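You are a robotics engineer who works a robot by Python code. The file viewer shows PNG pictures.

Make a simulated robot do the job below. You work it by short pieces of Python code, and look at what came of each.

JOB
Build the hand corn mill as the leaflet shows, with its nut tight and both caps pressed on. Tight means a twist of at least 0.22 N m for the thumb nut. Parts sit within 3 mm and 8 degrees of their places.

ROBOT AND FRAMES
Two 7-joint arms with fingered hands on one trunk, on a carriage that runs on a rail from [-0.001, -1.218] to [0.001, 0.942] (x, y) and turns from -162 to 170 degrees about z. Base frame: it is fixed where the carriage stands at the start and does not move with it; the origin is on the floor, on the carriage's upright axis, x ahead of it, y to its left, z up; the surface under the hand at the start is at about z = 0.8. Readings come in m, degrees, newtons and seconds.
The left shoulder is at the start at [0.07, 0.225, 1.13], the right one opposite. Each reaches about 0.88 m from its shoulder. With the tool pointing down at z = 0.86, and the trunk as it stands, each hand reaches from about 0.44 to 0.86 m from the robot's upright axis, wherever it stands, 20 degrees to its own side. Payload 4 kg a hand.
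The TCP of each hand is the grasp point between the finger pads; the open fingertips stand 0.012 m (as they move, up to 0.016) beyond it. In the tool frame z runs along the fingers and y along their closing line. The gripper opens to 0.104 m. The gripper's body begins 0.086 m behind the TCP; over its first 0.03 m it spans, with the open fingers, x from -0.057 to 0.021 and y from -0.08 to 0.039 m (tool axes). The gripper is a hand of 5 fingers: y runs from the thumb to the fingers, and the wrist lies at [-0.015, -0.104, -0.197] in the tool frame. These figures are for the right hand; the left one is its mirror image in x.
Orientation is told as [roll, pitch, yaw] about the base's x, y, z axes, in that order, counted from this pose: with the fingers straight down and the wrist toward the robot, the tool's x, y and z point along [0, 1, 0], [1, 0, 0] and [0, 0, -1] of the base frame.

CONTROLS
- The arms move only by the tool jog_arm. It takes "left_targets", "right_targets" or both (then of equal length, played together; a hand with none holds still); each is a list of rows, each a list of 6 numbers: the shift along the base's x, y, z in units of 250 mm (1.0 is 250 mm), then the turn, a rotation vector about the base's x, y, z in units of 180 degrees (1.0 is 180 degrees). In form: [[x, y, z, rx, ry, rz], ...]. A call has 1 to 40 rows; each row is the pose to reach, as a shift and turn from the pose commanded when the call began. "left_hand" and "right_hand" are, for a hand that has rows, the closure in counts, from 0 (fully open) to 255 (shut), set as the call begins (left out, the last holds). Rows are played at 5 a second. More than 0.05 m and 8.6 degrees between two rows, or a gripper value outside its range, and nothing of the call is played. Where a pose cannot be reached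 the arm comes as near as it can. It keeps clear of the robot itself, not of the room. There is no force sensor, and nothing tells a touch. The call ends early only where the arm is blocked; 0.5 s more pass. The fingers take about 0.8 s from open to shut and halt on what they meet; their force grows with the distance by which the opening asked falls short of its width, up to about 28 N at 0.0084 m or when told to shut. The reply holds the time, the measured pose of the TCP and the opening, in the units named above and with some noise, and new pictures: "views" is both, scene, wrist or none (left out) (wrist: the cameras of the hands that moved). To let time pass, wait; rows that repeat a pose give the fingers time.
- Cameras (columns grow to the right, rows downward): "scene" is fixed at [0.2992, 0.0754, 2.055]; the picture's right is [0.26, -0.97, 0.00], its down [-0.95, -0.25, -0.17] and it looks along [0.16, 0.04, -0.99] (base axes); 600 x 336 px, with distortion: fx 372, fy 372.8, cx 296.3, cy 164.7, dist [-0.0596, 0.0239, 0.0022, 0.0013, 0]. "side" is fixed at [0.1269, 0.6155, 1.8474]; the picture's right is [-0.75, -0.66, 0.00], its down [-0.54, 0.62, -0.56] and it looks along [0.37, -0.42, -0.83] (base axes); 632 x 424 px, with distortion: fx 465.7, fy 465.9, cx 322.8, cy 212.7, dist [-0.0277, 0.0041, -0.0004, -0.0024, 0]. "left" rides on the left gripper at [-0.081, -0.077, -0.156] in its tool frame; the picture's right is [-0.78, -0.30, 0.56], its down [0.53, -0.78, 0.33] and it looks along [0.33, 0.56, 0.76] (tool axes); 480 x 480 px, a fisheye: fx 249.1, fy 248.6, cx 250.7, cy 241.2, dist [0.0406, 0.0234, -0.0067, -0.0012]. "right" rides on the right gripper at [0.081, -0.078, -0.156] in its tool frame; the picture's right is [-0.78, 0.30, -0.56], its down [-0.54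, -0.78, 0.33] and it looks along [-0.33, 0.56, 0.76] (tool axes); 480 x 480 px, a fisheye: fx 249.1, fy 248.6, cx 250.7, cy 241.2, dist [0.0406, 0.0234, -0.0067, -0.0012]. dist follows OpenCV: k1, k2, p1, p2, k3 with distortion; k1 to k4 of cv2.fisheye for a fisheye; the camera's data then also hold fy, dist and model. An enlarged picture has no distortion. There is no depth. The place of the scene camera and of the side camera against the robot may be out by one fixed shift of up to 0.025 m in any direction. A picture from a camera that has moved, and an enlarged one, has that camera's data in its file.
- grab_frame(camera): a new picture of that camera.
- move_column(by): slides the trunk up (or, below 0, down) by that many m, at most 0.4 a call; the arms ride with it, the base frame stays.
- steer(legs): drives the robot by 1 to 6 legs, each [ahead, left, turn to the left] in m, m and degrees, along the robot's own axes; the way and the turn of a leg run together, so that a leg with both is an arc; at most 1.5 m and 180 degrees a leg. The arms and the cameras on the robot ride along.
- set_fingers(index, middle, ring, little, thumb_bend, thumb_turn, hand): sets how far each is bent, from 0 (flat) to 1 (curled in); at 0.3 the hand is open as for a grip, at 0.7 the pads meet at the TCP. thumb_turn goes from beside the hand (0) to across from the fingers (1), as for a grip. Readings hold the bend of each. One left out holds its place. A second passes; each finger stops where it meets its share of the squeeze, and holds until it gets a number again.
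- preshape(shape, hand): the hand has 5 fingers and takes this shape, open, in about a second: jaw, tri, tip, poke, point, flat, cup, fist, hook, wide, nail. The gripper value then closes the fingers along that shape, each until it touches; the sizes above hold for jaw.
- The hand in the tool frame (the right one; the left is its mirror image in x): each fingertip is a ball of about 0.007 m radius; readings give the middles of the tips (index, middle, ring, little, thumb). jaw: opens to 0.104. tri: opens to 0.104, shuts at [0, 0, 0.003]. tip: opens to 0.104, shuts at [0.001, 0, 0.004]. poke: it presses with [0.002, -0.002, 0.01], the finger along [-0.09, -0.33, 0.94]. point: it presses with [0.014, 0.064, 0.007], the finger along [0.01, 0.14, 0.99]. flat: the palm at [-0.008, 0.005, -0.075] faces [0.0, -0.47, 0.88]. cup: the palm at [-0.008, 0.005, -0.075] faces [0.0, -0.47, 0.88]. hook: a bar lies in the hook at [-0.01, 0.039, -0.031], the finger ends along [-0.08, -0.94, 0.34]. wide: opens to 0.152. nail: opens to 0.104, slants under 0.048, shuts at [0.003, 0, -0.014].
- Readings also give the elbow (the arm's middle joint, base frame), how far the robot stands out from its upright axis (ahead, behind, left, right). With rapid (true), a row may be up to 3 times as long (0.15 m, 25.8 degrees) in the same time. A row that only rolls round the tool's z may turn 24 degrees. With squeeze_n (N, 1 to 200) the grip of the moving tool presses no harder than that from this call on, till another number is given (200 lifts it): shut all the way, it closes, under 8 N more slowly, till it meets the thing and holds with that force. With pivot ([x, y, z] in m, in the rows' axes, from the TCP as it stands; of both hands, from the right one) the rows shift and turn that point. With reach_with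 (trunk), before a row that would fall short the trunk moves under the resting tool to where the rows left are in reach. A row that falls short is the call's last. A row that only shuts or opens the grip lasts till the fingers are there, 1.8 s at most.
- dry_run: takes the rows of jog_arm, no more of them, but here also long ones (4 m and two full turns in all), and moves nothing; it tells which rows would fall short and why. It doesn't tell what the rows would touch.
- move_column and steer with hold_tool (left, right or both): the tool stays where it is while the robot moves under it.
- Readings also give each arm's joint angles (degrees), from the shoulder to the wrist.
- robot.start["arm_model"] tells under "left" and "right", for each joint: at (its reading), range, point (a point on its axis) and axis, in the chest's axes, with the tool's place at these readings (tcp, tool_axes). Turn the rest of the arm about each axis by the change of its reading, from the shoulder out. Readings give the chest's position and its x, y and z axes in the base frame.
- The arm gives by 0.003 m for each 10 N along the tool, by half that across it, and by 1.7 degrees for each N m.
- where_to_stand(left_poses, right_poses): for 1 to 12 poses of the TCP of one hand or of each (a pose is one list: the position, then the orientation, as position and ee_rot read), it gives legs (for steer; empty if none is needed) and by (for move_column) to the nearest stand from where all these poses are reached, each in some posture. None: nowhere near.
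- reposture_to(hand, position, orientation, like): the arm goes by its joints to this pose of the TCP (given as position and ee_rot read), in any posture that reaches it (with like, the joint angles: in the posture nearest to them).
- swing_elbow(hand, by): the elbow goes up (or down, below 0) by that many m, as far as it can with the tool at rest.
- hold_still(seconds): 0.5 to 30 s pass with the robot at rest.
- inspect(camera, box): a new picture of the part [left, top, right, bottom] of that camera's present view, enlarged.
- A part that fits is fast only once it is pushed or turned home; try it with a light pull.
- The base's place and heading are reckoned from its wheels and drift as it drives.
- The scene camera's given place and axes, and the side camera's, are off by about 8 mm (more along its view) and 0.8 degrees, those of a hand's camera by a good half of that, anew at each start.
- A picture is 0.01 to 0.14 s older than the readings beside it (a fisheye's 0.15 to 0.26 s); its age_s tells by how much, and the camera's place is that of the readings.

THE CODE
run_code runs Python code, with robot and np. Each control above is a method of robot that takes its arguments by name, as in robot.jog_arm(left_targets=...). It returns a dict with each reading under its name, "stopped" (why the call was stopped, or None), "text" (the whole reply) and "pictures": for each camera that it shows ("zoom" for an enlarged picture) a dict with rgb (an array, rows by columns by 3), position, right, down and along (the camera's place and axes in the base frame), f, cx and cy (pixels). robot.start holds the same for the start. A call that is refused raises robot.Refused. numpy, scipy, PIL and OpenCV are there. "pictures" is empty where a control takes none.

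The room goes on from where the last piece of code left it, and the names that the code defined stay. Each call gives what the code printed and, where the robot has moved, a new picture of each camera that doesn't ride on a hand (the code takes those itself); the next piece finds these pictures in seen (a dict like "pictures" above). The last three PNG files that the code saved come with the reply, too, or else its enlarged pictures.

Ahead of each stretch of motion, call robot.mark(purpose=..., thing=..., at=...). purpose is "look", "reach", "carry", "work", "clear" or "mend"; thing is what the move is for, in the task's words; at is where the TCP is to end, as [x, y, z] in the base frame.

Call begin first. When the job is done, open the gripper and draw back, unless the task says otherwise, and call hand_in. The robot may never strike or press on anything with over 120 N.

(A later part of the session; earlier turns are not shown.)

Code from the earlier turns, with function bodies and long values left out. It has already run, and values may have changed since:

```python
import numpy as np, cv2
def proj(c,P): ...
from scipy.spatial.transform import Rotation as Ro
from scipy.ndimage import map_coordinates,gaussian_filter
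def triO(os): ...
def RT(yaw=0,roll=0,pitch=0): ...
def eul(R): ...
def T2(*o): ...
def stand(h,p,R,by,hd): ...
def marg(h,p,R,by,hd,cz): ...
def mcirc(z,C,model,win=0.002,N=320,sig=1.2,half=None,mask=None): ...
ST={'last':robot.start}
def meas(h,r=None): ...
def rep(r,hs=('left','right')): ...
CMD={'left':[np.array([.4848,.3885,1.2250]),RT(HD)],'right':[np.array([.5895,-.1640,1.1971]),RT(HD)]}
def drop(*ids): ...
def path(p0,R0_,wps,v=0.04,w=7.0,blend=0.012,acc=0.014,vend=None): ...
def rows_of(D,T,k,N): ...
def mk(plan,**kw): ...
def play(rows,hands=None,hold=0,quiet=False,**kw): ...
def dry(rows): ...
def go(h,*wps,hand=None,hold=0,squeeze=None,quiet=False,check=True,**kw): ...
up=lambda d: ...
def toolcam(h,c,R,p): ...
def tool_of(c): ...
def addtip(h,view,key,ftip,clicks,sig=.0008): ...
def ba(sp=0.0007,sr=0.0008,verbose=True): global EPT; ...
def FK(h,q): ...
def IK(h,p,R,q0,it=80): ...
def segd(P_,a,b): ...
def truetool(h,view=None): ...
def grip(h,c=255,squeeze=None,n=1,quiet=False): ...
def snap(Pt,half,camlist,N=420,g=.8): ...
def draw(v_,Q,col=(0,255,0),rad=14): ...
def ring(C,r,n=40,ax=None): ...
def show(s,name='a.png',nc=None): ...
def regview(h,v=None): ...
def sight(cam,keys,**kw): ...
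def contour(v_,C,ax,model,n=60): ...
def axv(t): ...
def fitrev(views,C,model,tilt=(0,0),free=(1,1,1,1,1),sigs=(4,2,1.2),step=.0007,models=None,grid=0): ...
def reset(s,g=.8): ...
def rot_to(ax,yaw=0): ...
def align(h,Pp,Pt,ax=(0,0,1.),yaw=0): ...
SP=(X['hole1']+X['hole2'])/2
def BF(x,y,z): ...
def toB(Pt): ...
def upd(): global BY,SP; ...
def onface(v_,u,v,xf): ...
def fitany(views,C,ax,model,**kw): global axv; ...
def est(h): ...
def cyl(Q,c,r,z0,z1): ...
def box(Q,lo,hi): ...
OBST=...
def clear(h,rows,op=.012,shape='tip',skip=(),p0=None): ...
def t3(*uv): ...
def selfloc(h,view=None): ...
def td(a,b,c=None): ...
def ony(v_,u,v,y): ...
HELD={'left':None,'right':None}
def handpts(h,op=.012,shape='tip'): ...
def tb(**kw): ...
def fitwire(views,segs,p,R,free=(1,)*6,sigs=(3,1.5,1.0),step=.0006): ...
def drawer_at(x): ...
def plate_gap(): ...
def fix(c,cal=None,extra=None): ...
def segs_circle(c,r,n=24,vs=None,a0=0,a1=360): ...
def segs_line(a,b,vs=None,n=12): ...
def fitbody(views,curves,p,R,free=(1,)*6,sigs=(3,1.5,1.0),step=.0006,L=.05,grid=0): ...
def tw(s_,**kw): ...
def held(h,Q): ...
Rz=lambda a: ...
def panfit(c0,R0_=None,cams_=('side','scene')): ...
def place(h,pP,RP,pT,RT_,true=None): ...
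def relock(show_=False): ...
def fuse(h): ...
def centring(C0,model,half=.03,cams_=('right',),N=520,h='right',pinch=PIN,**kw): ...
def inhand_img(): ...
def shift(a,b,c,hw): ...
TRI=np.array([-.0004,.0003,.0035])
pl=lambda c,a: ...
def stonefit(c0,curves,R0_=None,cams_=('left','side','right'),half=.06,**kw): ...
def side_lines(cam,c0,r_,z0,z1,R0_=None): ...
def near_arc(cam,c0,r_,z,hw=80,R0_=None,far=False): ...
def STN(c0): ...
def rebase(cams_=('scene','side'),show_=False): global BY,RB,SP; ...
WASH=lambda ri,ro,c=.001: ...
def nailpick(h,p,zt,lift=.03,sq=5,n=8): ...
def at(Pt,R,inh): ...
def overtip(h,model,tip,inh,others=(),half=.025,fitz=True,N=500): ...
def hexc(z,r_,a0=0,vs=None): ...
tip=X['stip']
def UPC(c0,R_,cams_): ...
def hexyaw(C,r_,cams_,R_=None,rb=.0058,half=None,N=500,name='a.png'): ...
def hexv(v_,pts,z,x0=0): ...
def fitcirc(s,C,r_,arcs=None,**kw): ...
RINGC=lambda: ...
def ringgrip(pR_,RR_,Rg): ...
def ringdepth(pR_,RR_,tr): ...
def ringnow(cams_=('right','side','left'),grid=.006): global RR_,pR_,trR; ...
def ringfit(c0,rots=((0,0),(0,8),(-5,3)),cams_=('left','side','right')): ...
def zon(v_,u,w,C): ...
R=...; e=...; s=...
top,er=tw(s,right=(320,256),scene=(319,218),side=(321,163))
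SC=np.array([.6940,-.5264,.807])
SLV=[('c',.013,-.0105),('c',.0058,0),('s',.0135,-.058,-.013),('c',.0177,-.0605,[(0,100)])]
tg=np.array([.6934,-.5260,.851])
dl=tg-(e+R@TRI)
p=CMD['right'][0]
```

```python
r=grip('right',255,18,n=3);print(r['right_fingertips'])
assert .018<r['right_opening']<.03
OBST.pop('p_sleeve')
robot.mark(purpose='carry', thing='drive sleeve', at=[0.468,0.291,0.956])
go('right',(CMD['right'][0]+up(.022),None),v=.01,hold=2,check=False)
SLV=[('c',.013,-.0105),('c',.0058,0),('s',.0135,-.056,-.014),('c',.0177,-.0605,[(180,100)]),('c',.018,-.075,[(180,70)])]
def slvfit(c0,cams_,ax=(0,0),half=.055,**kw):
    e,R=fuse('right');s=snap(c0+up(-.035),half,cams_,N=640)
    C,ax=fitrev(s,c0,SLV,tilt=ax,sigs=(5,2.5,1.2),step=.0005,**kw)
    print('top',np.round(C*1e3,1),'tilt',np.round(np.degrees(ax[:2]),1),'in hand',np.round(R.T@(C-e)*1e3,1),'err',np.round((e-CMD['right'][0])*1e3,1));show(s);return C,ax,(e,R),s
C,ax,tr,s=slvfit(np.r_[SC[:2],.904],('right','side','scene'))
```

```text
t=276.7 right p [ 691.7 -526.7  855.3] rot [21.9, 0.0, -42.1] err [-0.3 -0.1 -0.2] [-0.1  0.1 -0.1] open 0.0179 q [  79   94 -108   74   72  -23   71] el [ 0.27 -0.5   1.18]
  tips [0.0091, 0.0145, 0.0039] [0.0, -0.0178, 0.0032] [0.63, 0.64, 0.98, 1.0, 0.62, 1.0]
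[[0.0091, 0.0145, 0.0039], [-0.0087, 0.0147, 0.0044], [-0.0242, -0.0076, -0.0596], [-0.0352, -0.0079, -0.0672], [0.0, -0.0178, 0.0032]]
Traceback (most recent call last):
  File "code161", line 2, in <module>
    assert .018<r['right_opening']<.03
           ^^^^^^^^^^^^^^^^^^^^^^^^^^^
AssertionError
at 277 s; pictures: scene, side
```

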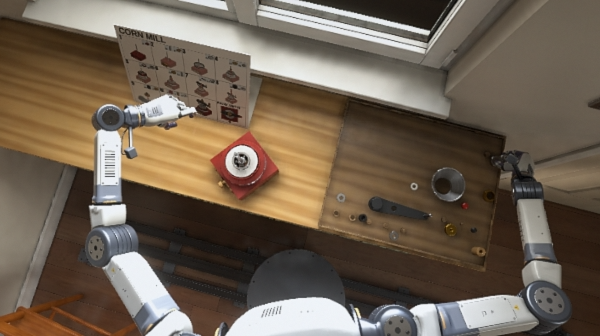

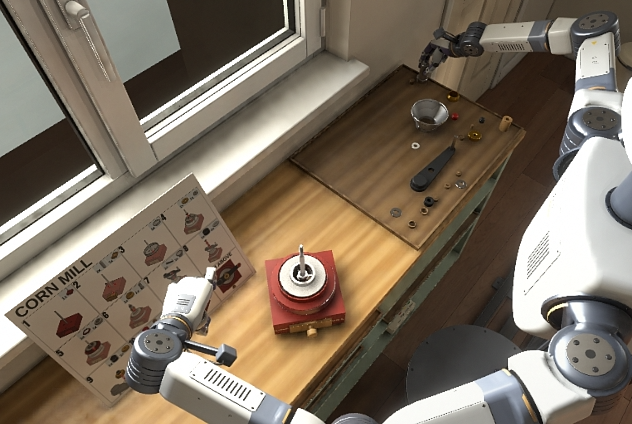

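```python
SLV=[('c',.013,-.0105),('c',.0058,0),('s',.0135,-.056,-.014),('c',.0177,-.0605,[(180,100)]),('c',.018,-.075,[(180,70)])]
def slvfit(c0,cams_,ax=(0,0),half=.055,**kw):
    e,R=fuse('right');s=snap(c0+up(-.035),half,cams_,N=640)
    C,ax=fitrev(s,c0,SLV,tilt=ax,sigs=(5,2.5,1.2),step=.0005,**kw)
    print('top',np.round(C*1e3,1),'tilt',np.round(np.degrees(ax[:2]),1),'in hand',np.round(R.T@(C-e)*1e3,1),'err',np.round((e-CMD['right'][0])*1e3,1));show(s);return C,ax,(e,R),s
C,ax,tr,s=slvfit(np.r_[SC[:2],.8826],('right','side','scene'))
```

```text
top [ 693.4 -527.9  882.8] tilt [-1.4 -0.2] in hand [ 10.5   2.1 -25.4] err [-0.3 -0.1 -0.2]
at 277 s; pictures: a.png
```

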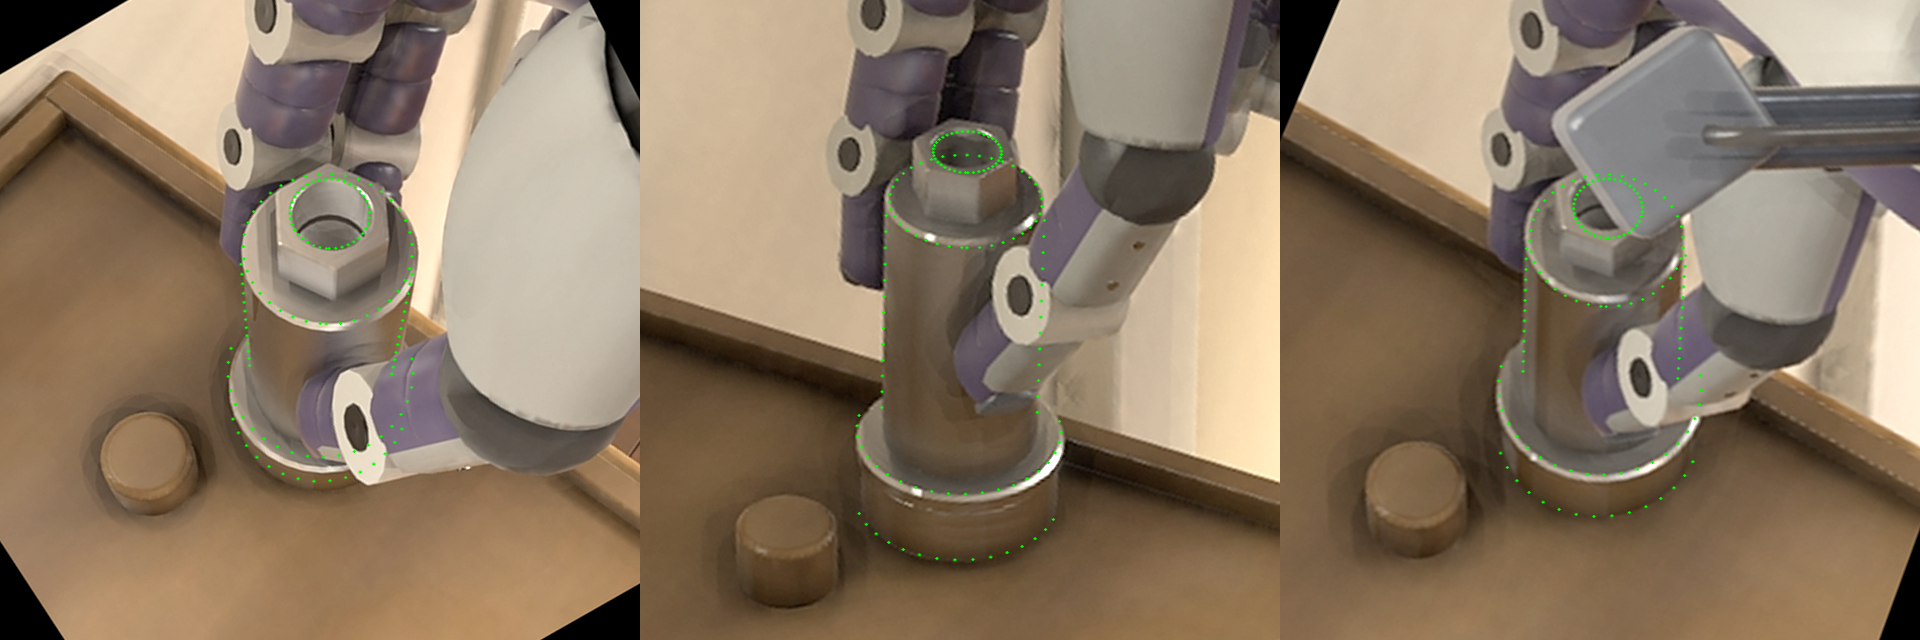

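```python
OBST.pop('p_sleeve')
robot.mark(purpose='carry', thing='drive sleeve', at=[0.468,0.291,0.956])
go('right',(CMD['right'][0]+up(.03),None),v=.012,hold=2,check=False)
C,ax,tr,s=slvfit(np.r_[SC[:2],.912],('right','side','scene'));print(ST['last']['right_fingertips'])
```

```text
t=277.8 right p [ 692.4 -527.2  884.1] rot [21.9, 0.1, -42.1] err [ 0.4 -0.6 -1.4] [-0.   0.1 -0.1] open 0.0165 q [  80   96 -104   76   74  -28   67] el [ 0.26 -0.51  1.18]
top [ 694.4 -528.6  913.1] tilt [-0.9 -2.9] in hand [ 10.8   2.7 -26.3] err [ 0.2 -0.4 -0.8]
[[0.0097, 0.0152, 0.0044], [-0.0079, 0.0163, 0.004], [-0.0249, -0.0048, -0.0648], [-0.0366, -0.0059, -0.0697], [0.0, -0.0178, 0.0032]]
at 278 s; pictures: scene, side, a.png
```

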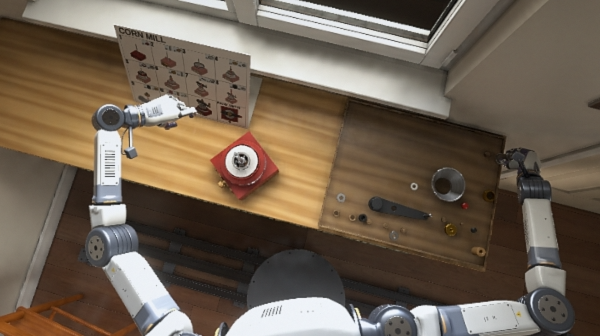

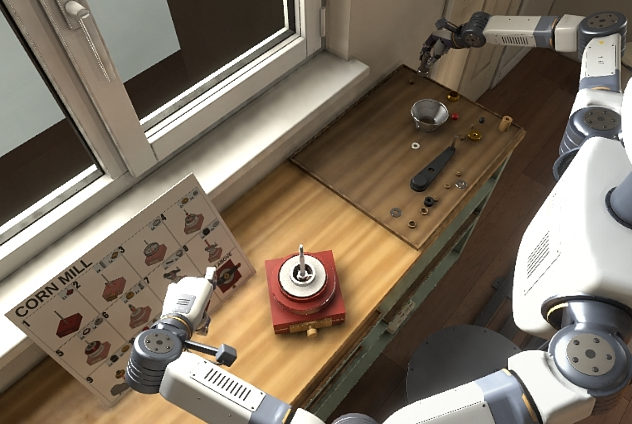

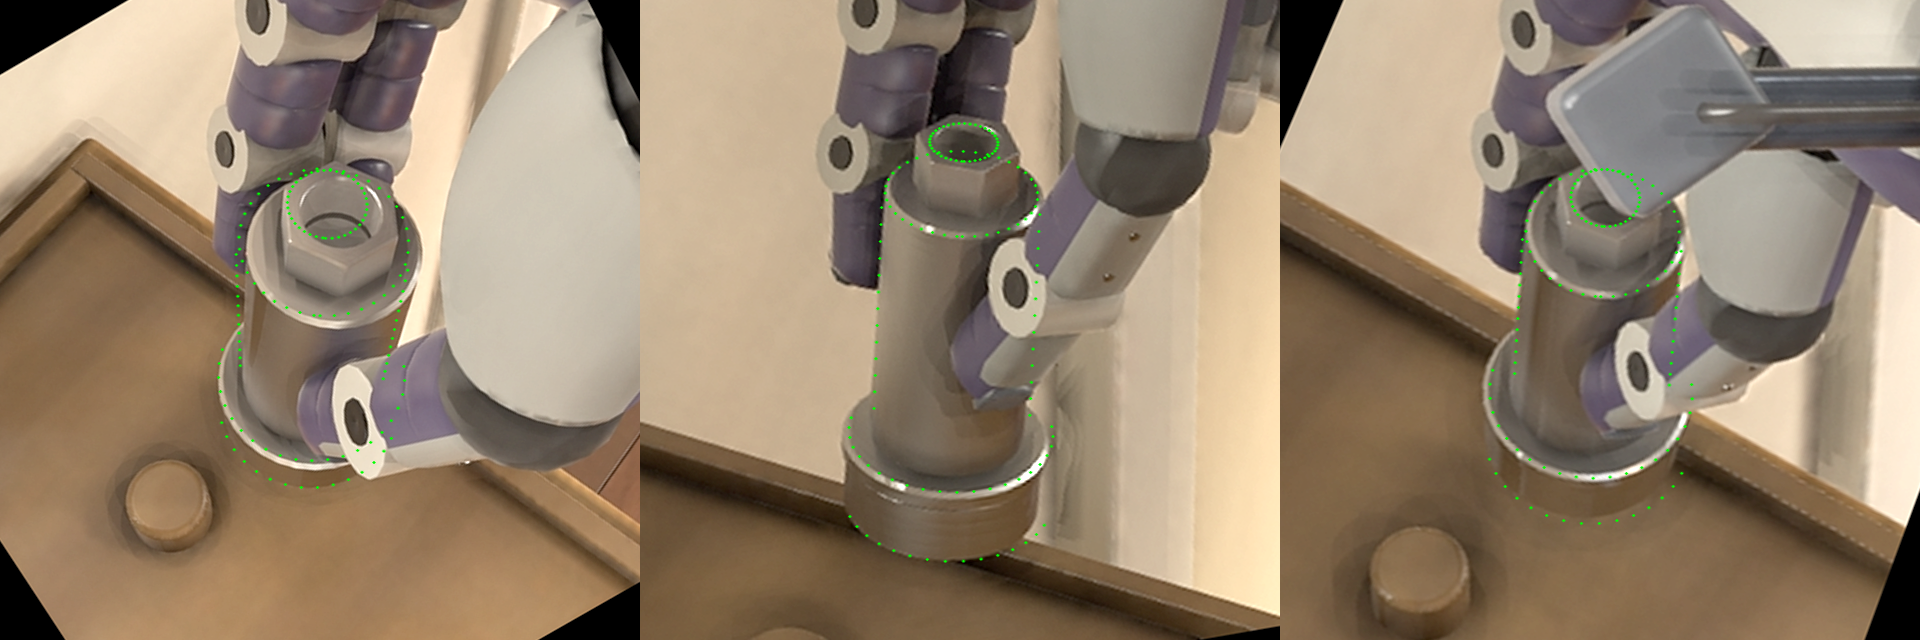

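```python
t=np.linspace(0,2*np.pi,12);held('right',np.vstack([C+np.c_[.018*np.cos(t),.018*np.sin(t),0*t-dz] for dz in(.075,.06)]))
RA=RT(23,17);pA=tip+up(.045+.012)-RA@TRI
p,R=CMD['right']
wps=[(p+[-.015,.03,.06],None),((.61,-.2,1.03),RT(-15,20)),((.53,.15,1.125),RT(18,17)),(pA+up(.026),RA),(pA,RA)]
rows=mk({'right':wps},vend=.004);assert dry(rows)
if clear('right',rows,.02,'tri')>.005:
    play(rows,hold=2)
    C,ax,tr,s=slvfit(tip+up(.087),('right','side','left'),grid=.004);print('bottom-tip',np.round((C-ax*.075-tip)*1e3,1),ST['last']['right_fingertips'])
```

```text
clear mm: {'spindle': (13, 28.0, [-2, -2, 50]), 'table': (38, 0.0, [-6, 16, 49]), 'tray': (31, 0.0, [-6, 16, 49]), 'peg_sleeve': (18, 0.0, [-2, -2, 50])} rows 28
t=284.0 right p [ 468.8  291.9 1099.4] rot [17.0, 0.1, 23.0] err [ 1.   2.  -1.4] [-0.   0.1  0. ] open 0.0165 q [ 99  15 -84 100  64 -79  92] el [ 0.48 -0.12  1.25]
top [ 470.3  292.7 1128.2] tilt [1.  0.5] in hand [  8.9   1.7 -27.5] err [ 1.2  1.7 -1.5]
bottom-tip [ 1.2  1.5 12.9] [[0.0084, 0.0152, 0.004], [-0.0079, 0.0151, 0.004], [-0.0254, -0.0049, -0.0663], [-0.0365, -0.0066, -0.0712], [0.0007, -0.0182, 0.0032]]
at 284 s; pictures: scene, side, a.png
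```

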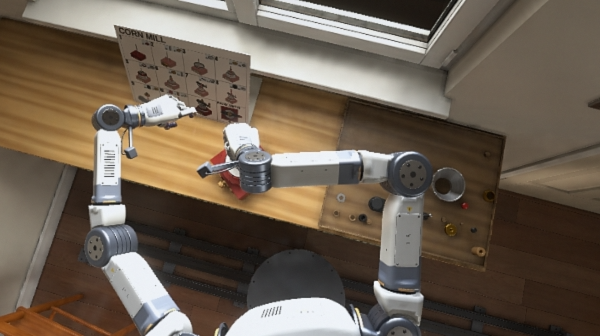

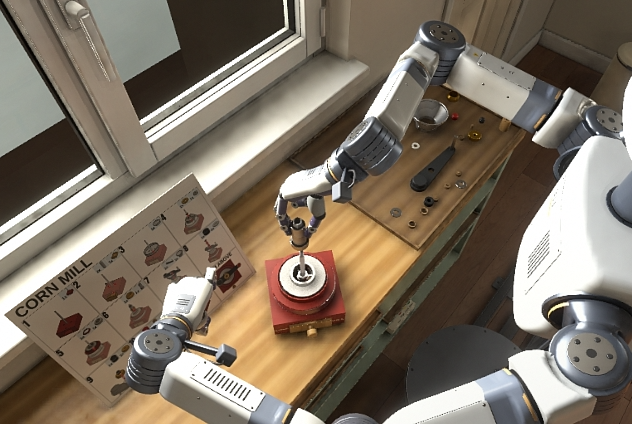

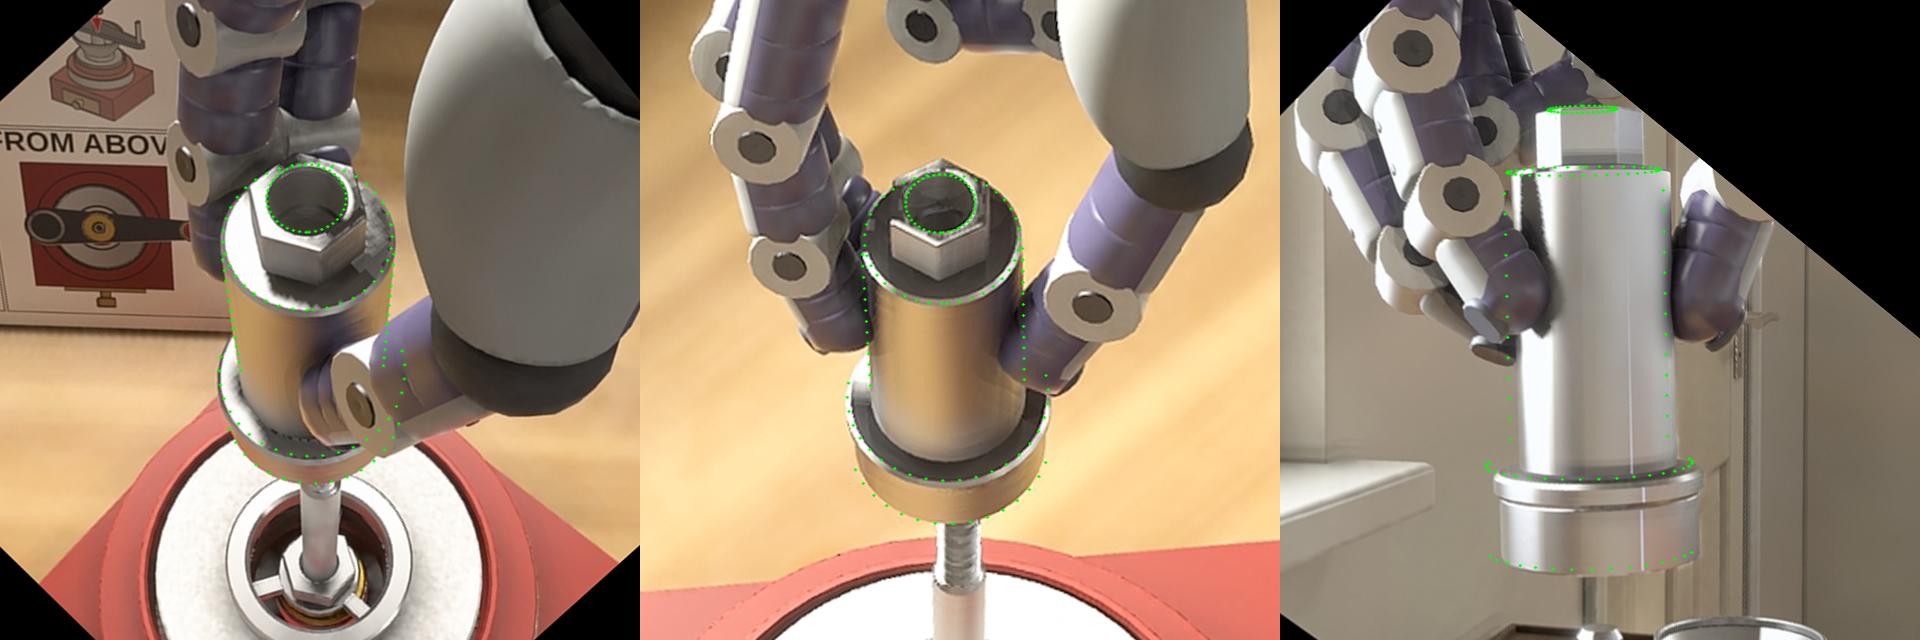

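```python
def latfit(v_,C,model,rng_=.005,tilt=False,sig=1.5,col=(0,255,0)):
    """sideways offset (to the picture's right) of an upright body of revolution in one view"""
    d=(C-v_['position'])*[1,1,0];d/=np.linalg.norm(d);b=np.cross(d,[0,0,1.])
    g=np.sqrt(v_['rgb'].astype(float)+4);gx=[gaussian_filter(g[...,i],sig,order=(0,1))*sig for i in range(3)];gy=[gaussian_filter(g[...,i],sig,order=(1,0))*sig for i in range(3)]
    def sc(o,t):
        Q,T=contour(v_,C+b*o,up(1.)+b*t,model);uv=proj(v_,Q);tt=proj(v_,Q+T*1e-4)-uv;tt/=np.linalg.norm(tt,axis=1,keepdims=True)+1e-12
        m=np.stack([map_coordinates(gx[i],uv.T[::-1],order=1)*tt[:,1]-map_coordinates(gy[i],uv.T[::-1],order=1)*tt[:,0] for i in range(3)])
        return np.sqrt(np.sqrt((m**2).sum(0))+.03).mean()
    S=[(sc(o,t),o,t) for o in np.arange(-rng_,rng_,.00015) for t in(np.radians(np.arange(-5,5.1,.5)) if tilt else [0])];_,o,t=max(S)
    draw(v_,contour(v_,C+b*o,up(1.)+b*t,model,40)[0],col);return o,t,b
def relfit(s,C,model,ref,tilt=False,rng_=.005):
    """offset of the body at C from the reference body (ref: camera -> (point, model))"""
    A=[];y=[];ts=[]
    for k,v_ in s.items():
        o,t,b=latfit(v_,C,model[k] if isinstance(model,dict) else model,rng_,tilt);o0=latfit(v_,*ref[k],rng_=.003,col=(255,0,0))[0] if k in ref else 0
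        A.append(b[:2]);y.append(o-o0);ts.append(t);print(k,np.round(b[:2],2),'part',round(o*1e3,1),'ref',round(o0*1e3,1),'tilt',round(np.degrees(t),1))
    d=np.linalg.lstsq(np.array(A),np.array(y),rcond=None)[0];t=np.linalg.lstsq(np.array(A),np.array(ts),rcond=None)[0]
    print('offset',np.round(d*1e3,1),'tilt',np.round(np.degrees(t),1),'res',np.round((np.array(A)@d-y)*1e3,1));show(s);return np.r_[d,0],np.r_[t,1]
s=snap(tip+up(.02),.06,('right','side','left'),N=640)
THR=lambda z0,z1:[('s',.0039,z0,z1)];SHK=lambda z0,z1:[('s',.0048,z0,z1)]
d,t=relfit(s,tip+up(.013),{'right':[('s',.0135,.03,.06),('s',.018,.012,.015)],'side':[('s',.0135,.02,.035),('s',.0175,.001,.014)],'left':[('s',.0135,.016,.035),('s',.0175,.001,.012)]},{'right':(tip,SHK(-.11,-.06)),'side':(tip,SHK(-.08,-.04)),'left':(tip,THR(-.03,-.003))},tilt=True)
```

```text
right [ 0.03 -1.  ] part -0.4 ref -0.0 tilt -2.0
side [-0.69 -0.72] part -2.8 ref -0.2 tilt 1.0
left [-0.96 -0.28] part 0.4 ref -0.2 tilt -1.0
offset [0.3 1.2] tilt [-0.5  1.2] res [-0.8  1.6 -1.1]
at 284 s; pictures: a.png
```

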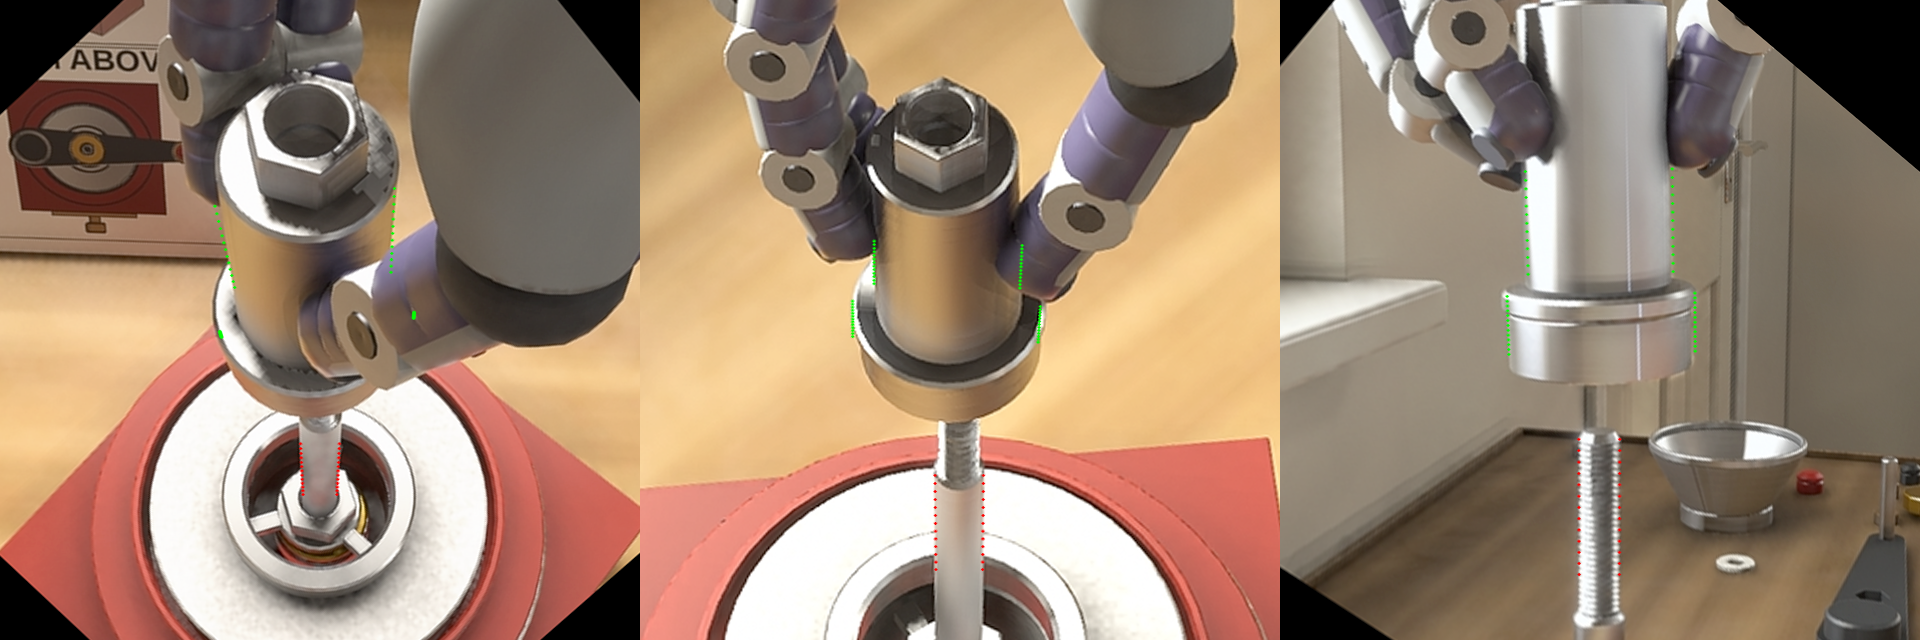

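```python
p,R=CMD['right'];R1=Ro.from_rotvec(np.radians([0.5,-1,0])).as_matrix()@R
go('right',(p+[-.0006,-.0026,-.008],R1),(p+[-.0006,-.0026,-.046],R1),v=.009,blend=.002,hold=1,check=False)
s=snap(tip+up(-.005),.06,('right','side','left'),N=640)
for v_ in s.values(): draw(v_,contour(v_,tip+up(.042),up(1.),SLV,40)[0])
show(s)
```

```text
t=285.6 right p [ 467.1  287.9 1054.3] rot [16.9, -0.9, 23.2] err [-0.1  0.6 -0.5] [-0.2  0.1  0.2] open 0.0165 q [ 96  16 -88 103  58 -76  96] el [ 0.48 -0.13  1.22]
at 286 s; pictures: scene, side, a.png
```

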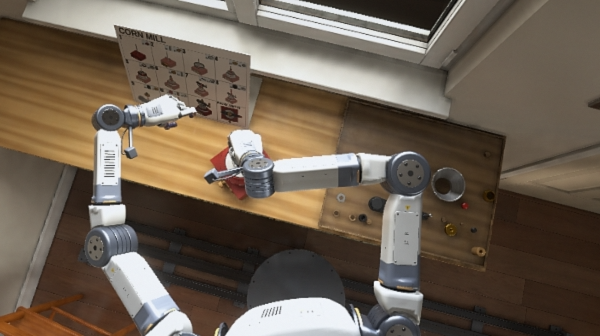

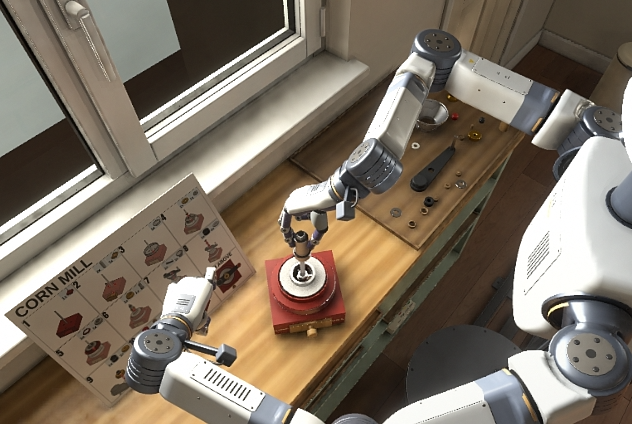

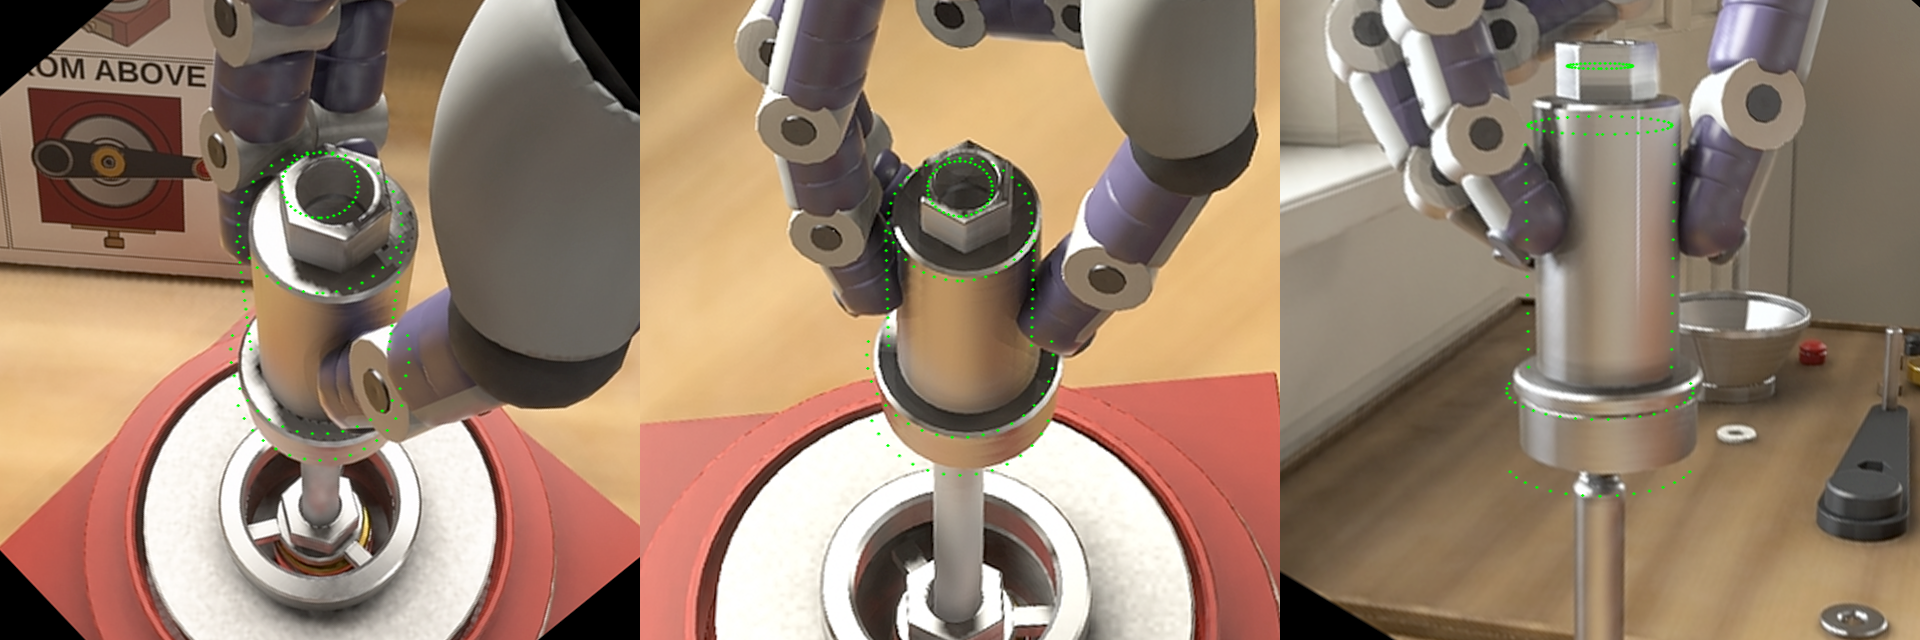

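```python
SLV=[('c',.013,-.0105),('c',.0058,0),('s',.0135,-.056,-.014),('c',.0177,-.0605,[(180,100)]),('c',.017,-.075,[(180,70)])]
C,ax,tr,s=slvfit(tip+[-.001,-.0015,.046],('right','side','left'));print('top-tip',np.round((C-tip)*1e3,1),'bottom-tip',np.round((C-ax*.075-tip)*1e3,1),ST['last']['right_fingertips'])
s=snap(C,.014,('right','side'),N=500);show(s,'b.png')
```

```text
top [ 466.2  288.2 1085.8] tilt [ 0.6 -1.6] in hand [  9.8   0.1 -30.4] err [-0.4  0.5 -1. ]
top-tip [-1.6 -2.5 45.5] bottom-tip [ -2.4  -0.4 -29.5] [[0.0084, 0.0152, 0.004], [-0.0079, 0.0151, 0.004], [-0.0254, -0.0049, -0.0663], [-0.0365, -0.0066, -0.0712], [0.0007, -0.0182, 0.0032]]
at 286 s; pictures: a.png, b.png
```

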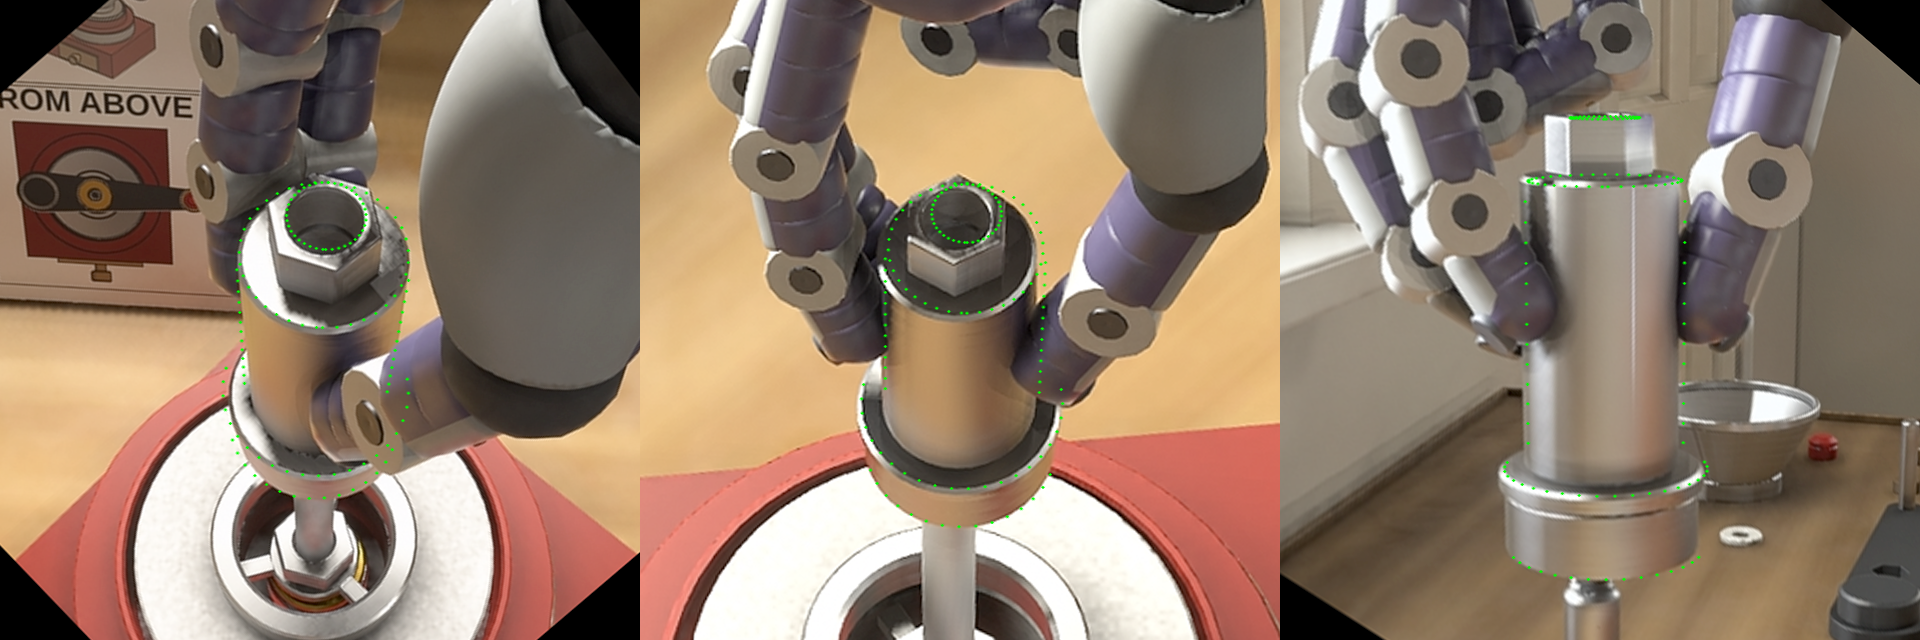

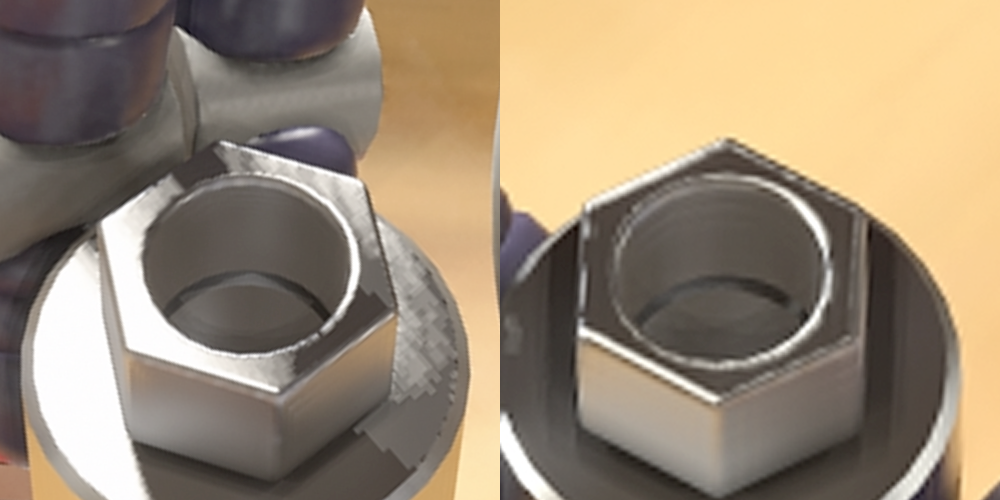

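```python
c1,y1=hexv(s['right'],[(220,141),(364,180),(396,317),(277,393),(125,352),(98,222)],C[2])
c2,y2=hexv(s['side'],[(726,137),(866,212),(862,333),(719,404),(579,329),(585,206)],C[2],500)
dyaw=18.3-(y1+y2)/2;print(dyaw)
p,R=CMD['right'];pz=p+R@TRI
R1=Rz(dyaw)@R;R2=Rz(dyaw)@RT(23,20,-1)
dz=(.9175+.006)-(C[2]-.075)
rows=mk({'right':[(pz+[.0016,.0015,-.008]-R1@TRI,R1),(pz+[.0016,.0015,-.04]-R1@TRI,R1),(pz+[.0018,.0019,dz]-R2@TRI,R2)]},v=.014,blend=.003,vend=.004,acc=.006)
dry(rows);clear('right',rows,.02,'tri');play(rows,hold=2)
C,ax,tr,s=slvfit(np.r_[SP[:2],.9985],('right','side','left'));print('top-SP',np.round((C-SP*[1,1,0])*1e3,1),'bottom',np.round((C-ax*.075-SP*[1,1,0])*1e3,1))
s=snap(C,.014,('right','side','left'),N=500);show(s,'b.png')
```

```text
centre [ 465.1  288.3 1085.8] r 8.69 yaw world 13.2 yaw to base -8.5
centre [ 466.3  290.2 1085.8] r 8.83 yaw world 14.7 yaw to base -7.1
4.357754033808433
clear mm: {'spindle': (1, 9.0, [0, -15, 3]), 'pan': (21, 9.0, [-2, -2, 50]), 'stone': (-2, 9.0, [-2, -2, 50]), 'ring': (10, 9.0, [-2, -2, 50])} rows 9
t=287.8 right p [467.9 289.5 968.1] rot [19.7, -1.1, 27.6] err [-1.2  0.4  0.6] [-0.2 -0.2  0.2] open 0.0162 q [ 87  19 -93 104  48 -66  96] el [ 0.48 -0.14  1.16]
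top [469.3 289.9 996.3] tilt [ 0.6 -1.9] in hand [  9.    1.4 -26.9] err [-0.9  1.   0.5]
top-SP [  1.3  -1.1 996.3] bottom [  0.5   1.3 921.4]
at 288 s; pictures: scene, side, a.png, b.png
```

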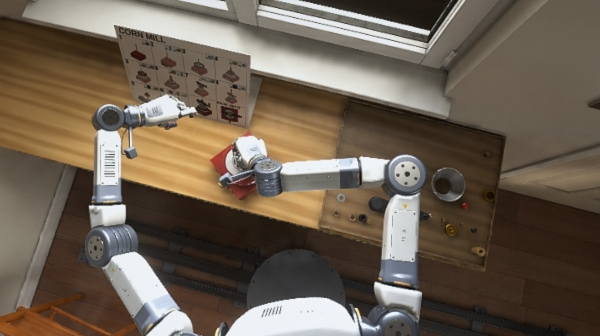

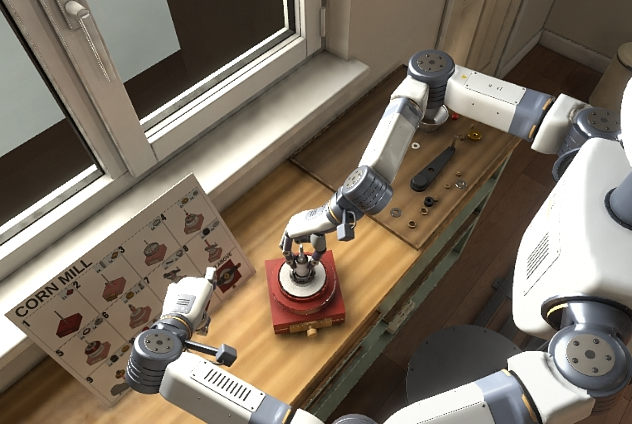

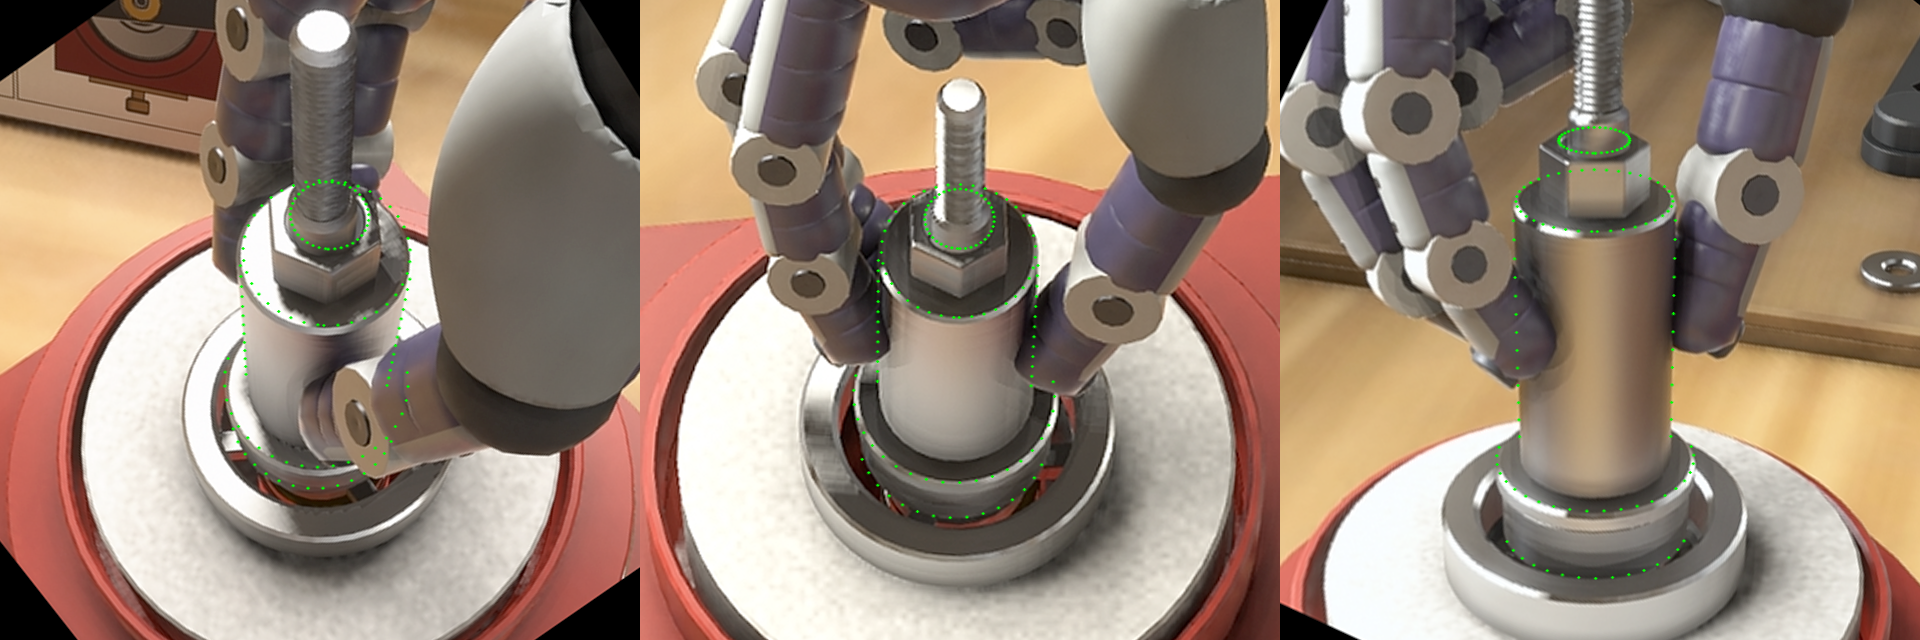

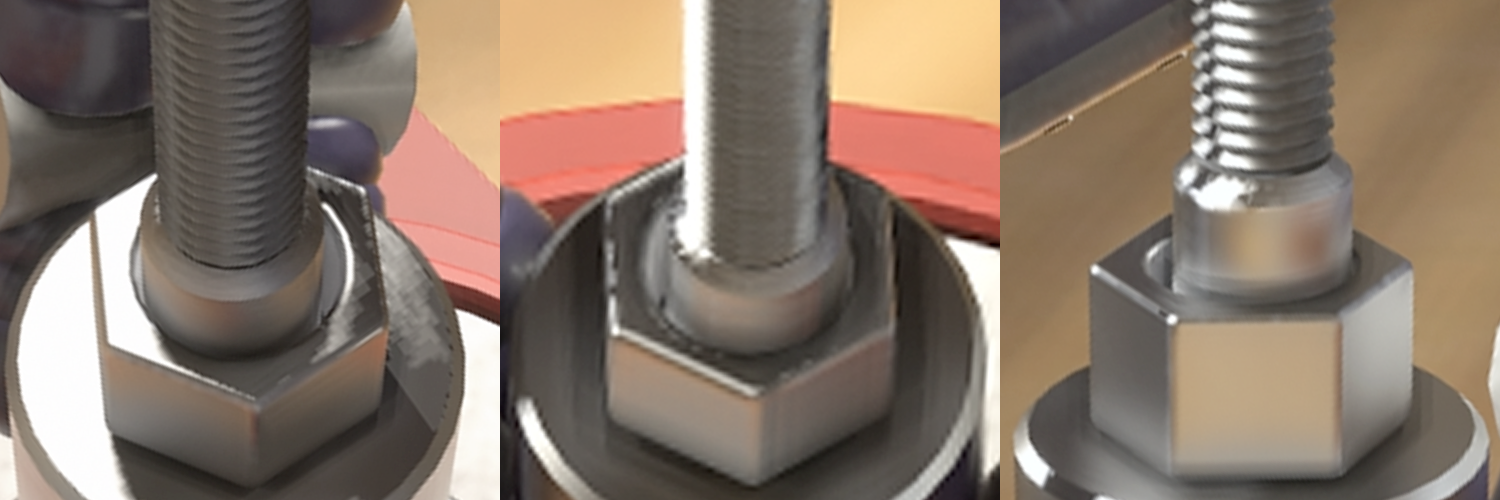

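```python
c1,y1=hexv(s['right'],[(90,205),(388,328),(104,343),(368,190)],C[2])
c2,y2=hexv(s['side'],[(608,196),(893,330),(612,333),(888,195)],C[2],500)
c3,y3=hexv(s['left'],[(1090,268),(1413,266)],C[2],1000)
dyaw=np.clip(18.5-(y1+y2+y3)/3,-3,3);print(dyaw)
p,R=CMD['right'];pz=p+R@TRI;R1=Ro.from_rotvec(np.radians([-.8,0,dyaw])).as_matrix()@R
go('right',(pz+[-.0005,0,-.013]-R1@TRI,R1),v=.004,hold=2,check=False)
C,ax,tr,s=slvfit(np.r_[SP[:2],.984],('right','side','left'),grid=.004);print('top-SP',np.round((C-SP*[1,1,0])*1e3,1),'bottom',np.round((C-ax*.075-SP*[1,1,0])*1e3,1))
```

```text
centre [468.1 290.3 996.3] r 9.07 yaw world 16.5 yaw to base -5.2
centre [468.6 290.5 996.3] r 8.97 yaw world 17.1 yaw to base -4.6
centre [468.5 292.3 996.3] r 8.97 yaw world 17.4 yaw to base -4.3
1.4792765449014382
t=289.2 right p [467.  289.3 957.8] rot [19.4, -0.8, 28.7] err [-1.6  0.2  3.3] [ 0.2 -0.1 -0.1] open 0.0162 q [ 86  19 -94 103  48 -64  95] el [ 0.49 -0.14  1.16]
top [469.1 289.5 984.6] tilt [ 0.4 -0.9] in hand [  9.3   1.4 -26.1] err [-0.4 -0.3  2.4]
top-SP [  1.1  -1.6 984.6] bottom [  0.7  -0.5 909.6]
at 289 s; pictures: scene, side, a.png
```

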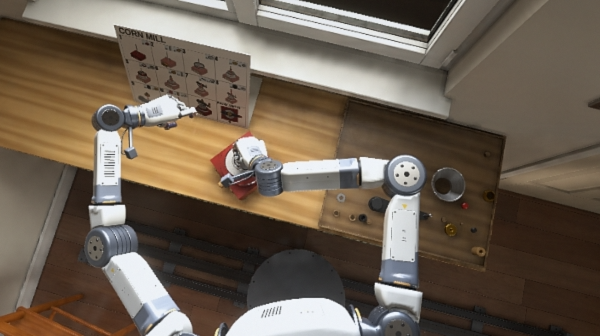

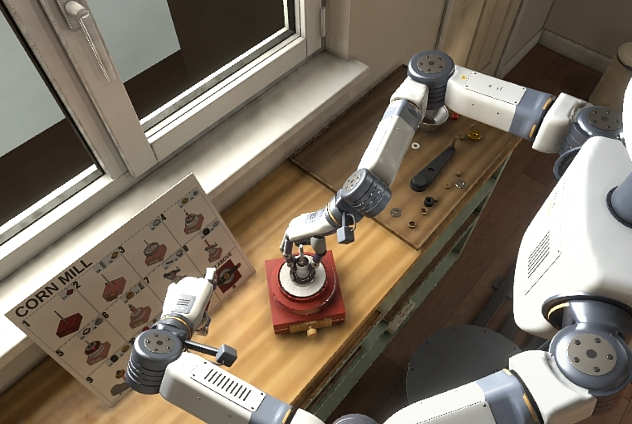

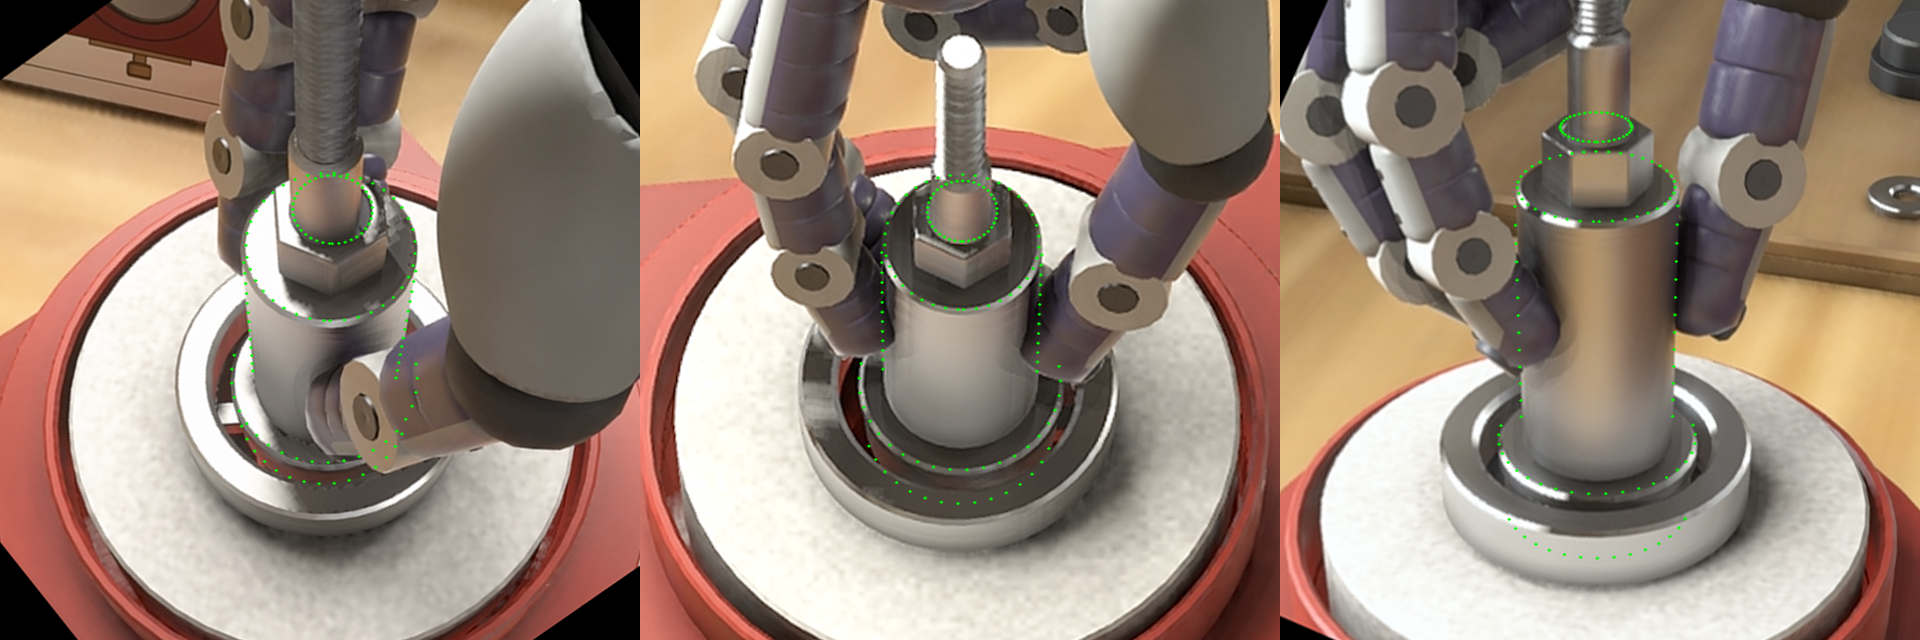

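```python
p,R=CMD['right'];pz=p+R@TRI;R1=Rz(3.5)@R
go('right',(pz+[0,.0003,-.003]-R1@TRI,R1),v=.003,w=2,check=False)
robot.mark(purpose='clear', thing='drive sleeve', at=[0.49,0.24,0.97])
grip('right',150,n=2);HELD['right']=None
C,ax,tr,s=slvfit(np.r_[SP[:2],.983],('right','side','left'),grid=.002);print('top-SP',np.round((C-SP*[1,1,0])*1e3,1),'bottom',np.round((C-ax*.075-SP*[1,1,0])*1e3,1))
s=snap(C,.014,('right','side','left'),N=500);show(s,'b.png')
```

```text
t=290.0 right p [469.  289.8 956.5] rot [19.7, -1.0, 32.4] err [0.3 0.4 5. ] [ 0.5 -0.1  0.1] open 0.0165 q [ 86  20 -94 103  49 -61  91] el [ 0.49 -0.15  1.16]
t=291.8 right p [468.9 289.5 952. ] rot [19.1, -0.8, 32.4] err [0.2 0.1 0.5] [-0.1 -0.3  0.1] open 0.0428 q [ 85  20 -94 103  49 -61  91] el [ 0.49 -0.15  1.16]
  tips [0.009, 0.0282, 0.004] [0.0001, -0.0301, 0.0027] [0.53, 0.53, 0.95, 0.96, 0.52, 1.0]
top [468.8 290.1 983.8] tilt [ 0.7 -0.8] in hand [ 11.5   0.6 -30.4] err [ 0.5 -0.2 -0.2]
top-SP [  0.9  -1.  983.8] bottom [ -0.1   0.  908.8]
at 292 s; pictures: scene, side, a.png, b.png
```

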